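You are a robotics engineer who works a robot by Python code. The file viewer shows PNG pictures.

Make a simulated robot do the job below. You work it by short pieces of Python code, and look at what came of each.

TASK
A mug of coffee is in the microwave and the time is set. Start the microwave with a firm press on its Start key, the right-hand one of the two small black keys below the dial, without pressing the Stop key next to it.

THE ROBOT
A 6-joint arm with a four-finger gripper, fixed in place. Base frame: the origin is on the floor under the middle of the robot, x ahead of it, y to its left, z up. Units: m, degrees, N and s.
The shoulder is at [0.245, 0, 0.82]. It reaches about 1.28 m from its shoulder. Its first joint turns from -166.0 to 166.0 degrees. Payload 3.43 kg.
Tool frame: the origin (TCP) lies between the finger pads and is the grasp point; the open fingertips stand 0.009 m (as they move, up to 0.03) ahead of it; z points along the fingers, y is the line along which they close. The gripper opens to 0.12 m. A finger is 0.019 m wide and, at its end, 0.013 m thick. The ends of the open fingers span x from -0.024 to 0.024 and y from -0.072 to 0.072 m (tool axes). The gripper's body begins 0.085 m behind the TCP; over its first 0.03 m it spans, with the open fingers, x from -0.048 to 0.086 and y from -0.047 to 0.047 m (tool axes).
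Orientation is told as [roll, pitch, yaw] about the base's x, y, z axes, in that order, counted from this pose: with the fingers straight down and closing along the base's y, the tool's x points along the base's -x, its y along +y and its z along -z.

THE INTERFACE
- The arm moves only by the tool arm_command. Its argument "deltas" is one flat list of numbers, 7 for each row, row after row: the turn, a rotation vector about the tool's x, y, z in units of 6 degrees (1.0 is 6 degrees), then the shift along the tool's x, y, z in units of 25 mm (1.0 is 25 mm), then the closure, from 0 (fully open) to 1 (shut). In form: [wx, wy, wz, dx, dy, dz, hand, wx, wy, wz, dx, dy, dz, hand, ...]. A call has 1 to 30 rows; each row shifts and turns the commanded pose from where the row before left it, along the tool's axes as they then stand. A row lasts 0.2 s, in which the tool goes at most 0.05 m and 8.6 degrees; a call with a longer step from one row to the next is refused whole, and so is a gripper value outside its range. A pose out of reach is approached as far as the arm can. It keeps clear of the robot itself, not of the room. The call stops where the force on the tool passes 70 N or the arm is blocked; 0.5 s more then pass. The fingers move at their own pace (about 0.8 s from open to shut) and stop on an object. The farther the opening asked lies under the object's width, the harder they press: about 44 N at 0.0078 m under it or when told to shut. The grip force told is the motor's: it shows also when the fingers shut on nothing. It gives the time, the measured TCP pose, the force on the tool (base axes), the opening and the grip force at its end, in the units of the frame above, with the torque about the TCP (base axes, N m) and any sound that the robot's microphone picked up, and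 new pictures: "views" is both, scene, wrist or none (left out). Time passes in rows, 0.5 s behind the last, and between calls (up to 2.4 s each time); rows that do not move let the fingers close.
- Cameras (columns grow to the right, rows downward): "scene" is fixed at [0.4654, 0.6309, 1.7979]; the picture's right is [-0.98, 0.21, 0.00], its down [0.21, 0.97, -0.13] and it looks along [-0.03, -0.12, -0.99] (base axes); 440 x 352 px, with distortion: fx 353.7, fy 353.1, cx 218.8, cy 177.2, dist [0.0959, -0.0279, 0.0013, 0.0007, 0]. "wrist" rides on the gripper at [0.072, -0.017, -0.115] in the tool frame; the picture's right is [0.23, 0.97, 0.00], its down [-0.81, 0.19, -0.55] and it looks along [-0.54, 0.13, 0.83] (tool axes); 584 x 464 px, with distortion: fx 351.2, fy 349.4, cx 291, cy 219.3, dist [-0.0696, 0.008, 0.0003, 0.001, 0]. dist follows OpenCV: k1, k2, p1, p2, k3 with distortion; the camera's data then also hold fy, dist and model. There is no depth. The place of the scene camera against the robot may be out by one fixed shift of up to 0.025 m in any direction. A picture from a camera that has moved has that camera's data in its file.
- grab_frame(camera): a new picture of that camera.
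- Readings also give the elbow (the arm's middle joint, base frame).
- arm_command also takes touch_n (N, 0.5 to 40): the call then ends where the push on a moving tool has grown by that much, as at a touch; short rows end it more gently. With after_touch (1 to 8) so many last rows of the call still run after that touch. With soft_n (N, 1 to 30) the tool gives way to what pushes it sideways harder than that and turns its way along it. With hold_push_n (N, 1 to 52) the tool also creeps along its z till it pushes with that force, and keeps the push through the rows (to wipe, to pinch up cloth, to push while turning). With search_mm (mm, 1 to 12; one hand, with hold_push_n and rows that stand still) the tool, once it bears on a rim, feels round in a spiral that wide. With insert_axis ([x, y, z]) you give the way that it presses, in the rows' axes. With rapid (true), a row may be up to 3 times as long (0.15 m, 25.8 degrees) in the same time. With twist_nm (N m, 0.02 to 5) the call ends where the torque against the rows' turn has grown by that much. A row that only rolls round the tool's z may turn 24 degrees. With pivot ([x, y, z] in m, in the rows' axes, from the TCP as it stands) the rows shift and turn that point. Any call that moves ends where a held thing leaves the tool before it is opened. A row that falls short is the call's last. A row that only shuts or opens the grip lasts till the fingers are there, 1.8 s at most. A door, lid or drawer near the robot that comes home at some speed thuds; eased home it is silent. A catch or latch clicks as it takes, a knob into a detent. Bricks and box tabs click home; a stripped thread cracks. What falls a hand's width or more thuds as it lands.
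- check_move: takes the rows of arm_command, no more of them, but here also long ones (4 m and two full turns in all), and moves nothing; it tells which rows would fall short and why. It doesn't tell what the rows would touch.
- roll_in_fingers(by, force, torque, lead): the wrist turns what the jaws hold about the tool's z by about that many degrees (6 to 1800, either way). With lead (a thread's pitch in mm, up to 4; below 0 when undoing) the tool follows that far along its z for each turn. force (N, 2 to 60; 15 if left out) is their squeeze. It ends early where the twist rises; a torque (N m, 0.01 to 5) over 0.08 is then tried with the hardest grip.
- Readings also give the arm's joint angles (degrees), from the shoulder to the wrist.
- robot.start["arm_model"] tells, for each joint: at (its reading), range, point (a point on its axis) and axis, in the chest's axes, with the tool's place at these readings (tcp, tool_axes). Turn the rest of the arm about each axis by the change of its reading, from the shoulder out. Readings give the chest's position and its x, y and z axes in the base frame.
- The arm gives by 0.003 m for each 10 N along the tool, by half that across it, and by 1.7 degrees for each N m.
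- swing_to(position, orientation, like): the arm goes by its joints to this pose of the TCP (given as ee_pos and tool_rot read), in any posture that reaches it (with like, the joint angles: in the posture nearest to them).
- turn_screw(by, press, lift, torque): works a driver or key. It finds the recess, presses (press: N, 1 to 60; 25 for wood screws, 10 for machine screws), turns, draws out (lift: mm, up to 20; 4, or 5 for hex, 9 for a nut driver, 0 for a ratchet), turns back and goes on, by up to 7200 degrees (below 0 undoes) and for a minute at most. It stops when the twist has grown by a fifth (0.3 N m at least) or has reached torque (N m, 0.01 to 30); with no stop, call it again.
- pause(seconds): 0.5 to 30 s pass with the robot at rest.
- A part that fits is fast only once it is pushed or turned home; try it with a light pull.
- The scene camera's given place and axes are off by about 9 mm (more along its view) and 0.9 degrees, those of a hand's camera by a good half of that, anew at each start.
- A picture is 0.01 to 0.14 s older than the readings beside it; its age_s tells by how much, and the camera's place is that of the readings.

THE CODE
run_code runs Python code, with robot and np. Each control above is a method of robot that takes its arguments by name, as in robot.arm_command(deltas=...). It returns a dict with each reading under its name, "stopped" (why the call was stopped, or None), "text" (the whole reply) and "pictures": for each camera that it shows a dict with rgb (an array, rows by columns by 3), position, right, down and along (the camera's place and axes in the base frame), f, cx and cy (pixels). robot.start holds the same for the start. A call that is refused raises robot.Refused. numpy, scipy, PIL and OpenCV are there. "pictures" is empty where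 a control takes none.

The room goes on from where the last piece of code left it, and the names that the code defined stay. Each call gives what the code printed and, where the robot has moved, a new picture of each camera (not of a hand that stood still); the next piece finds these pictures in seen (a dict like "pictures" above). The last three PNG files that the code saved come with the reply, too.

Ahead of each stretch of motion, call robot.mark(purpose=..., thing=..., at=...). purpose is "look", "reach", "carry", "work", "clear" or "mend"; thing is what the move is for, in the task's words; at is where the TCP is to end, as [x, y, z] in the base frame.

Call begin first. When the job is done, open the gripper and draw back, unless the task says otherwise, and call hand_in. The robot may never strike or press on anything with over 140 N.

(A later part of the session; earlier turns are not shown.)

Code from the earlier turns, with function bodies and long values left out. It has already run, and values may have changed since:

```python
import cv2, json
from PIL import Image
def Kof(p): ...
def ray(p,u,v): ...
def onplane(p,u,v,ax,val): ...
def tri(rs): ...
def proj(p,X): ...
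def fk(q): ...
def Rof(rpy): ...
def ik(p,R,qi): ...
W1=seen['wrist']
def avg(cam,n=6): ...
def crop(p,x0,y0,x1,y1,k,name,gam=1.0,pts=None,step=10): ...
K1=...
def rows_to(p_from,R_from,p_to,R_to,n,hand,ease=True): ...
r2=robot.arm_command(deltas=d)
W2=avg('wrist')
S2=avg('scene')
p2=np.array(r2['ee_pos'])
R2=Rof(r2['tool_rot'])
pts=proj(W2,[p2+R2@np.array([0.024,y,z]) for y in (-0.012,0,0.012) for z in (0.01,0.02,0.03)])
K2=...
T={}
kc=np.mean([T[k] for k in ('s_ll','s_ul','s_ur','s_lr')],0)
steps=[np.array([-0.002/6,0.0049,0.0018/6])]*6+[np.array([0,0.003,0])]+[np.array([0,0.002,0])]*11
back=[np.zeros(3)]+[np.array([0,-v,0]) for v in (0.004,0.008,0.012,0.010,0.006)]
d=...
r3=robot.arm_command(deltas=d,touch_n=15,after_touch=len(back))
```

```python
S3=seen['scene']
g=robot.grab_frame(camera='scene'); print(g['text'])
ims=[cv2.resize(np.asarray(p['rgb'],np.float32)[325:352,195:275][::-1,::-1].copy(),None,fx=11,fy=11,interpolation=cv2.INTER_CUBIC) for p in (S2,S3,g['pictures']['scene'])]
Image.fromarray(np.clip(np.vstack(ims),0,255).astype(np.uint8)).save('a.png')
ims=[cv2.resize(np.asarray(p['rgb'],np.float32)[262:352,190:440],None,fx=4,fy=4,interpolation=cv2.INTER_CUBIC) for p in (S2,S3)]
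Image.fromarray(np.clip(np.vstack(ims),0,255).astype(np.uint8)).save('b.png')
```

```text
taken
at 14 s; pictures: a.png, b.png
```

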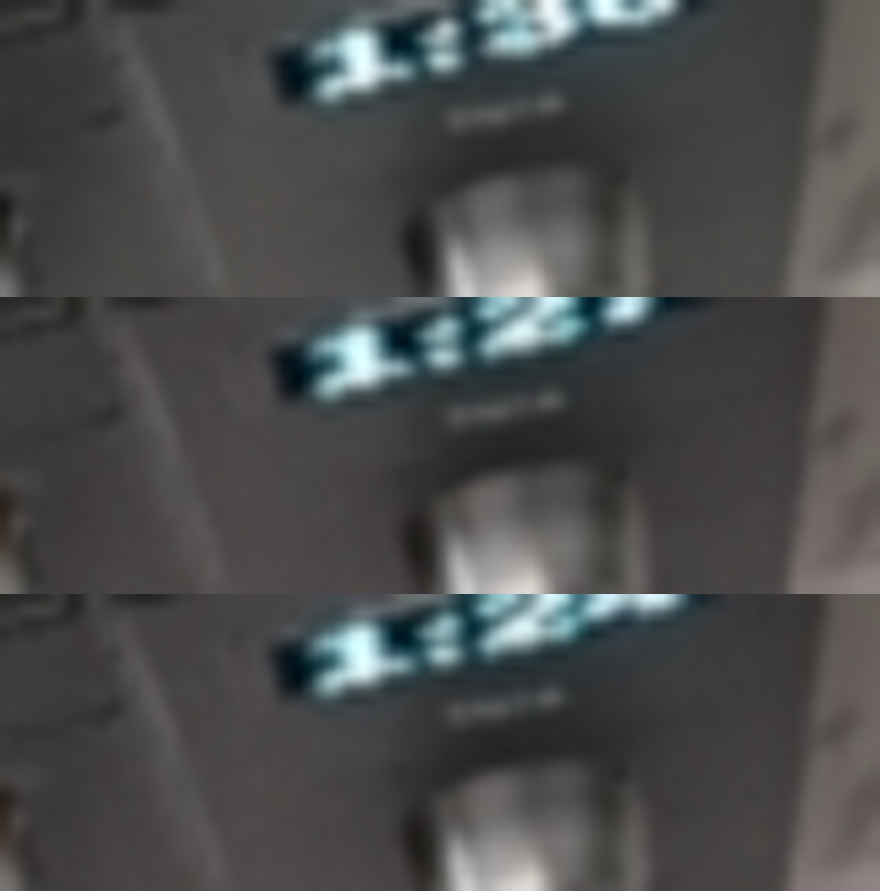

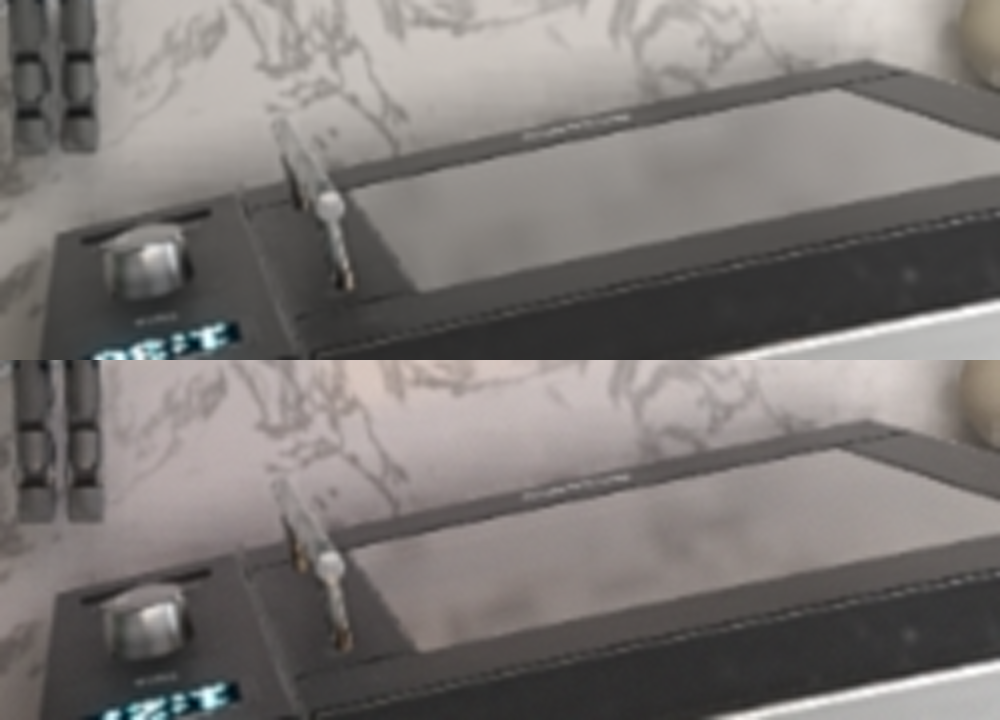

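```python
p3=np.array(r3['ee_pos']);R3=Rof(r3['tool_rot']); p4=np.array([0.495,0.64,1.04])
d=np.array(rows_to(p3,R3,p4,R3,9,1.0)).reshape(-1,7); d[4:,6]=0
robot.mark(purpose="clear",thing="microwave Start key",at=p4.tolist())
r4=robot.arm_command(deltas=d.ravel().tolist()); print(r4['text'])
```

```text
time: 16.8
ee_pos: [0.4945, 0.6407, 1.0394]
tool_rot: [69.8, 0.1, -10.8]
wrist_force: [0.0, 0.2, 0.4]
torque: [0.02, 0.0, 0.03]
gripper_width: 0.12
grasp_force: 0.2
joint angles: [-65.1, -4.9, 0.0, 115.2, 33.4, 24.1, 53.5]
elbow: [0.2275, -0.0386, 1.3164]
joints allow a turn about the tool's z of: [120.0, -220.0]
chest position: [0.2555, 0.0001, 0.8166]
chest axes: [[0.9999, 0.0, -0.0132], [0.0, 1.0, 0.0], [0.0132, 0.0, 0.9999]]
at 17 s; pictures: scene, wrist
```

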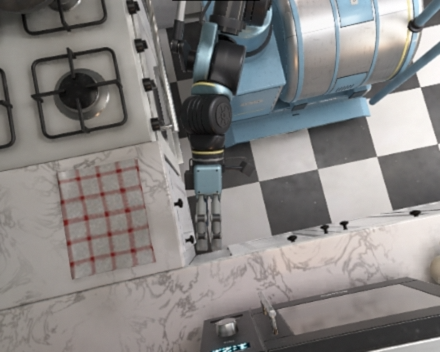

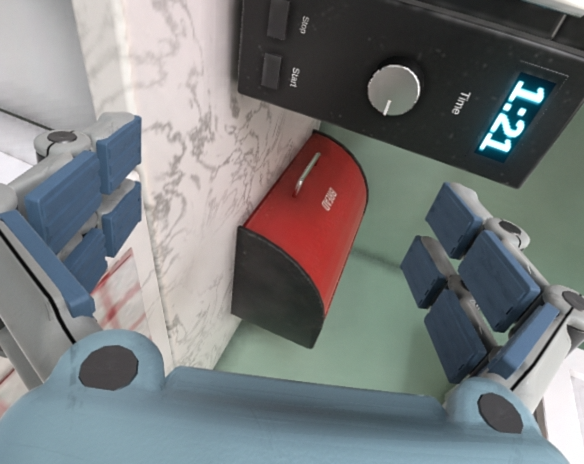

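Request:
hand_in()

```text
Handed in.
```

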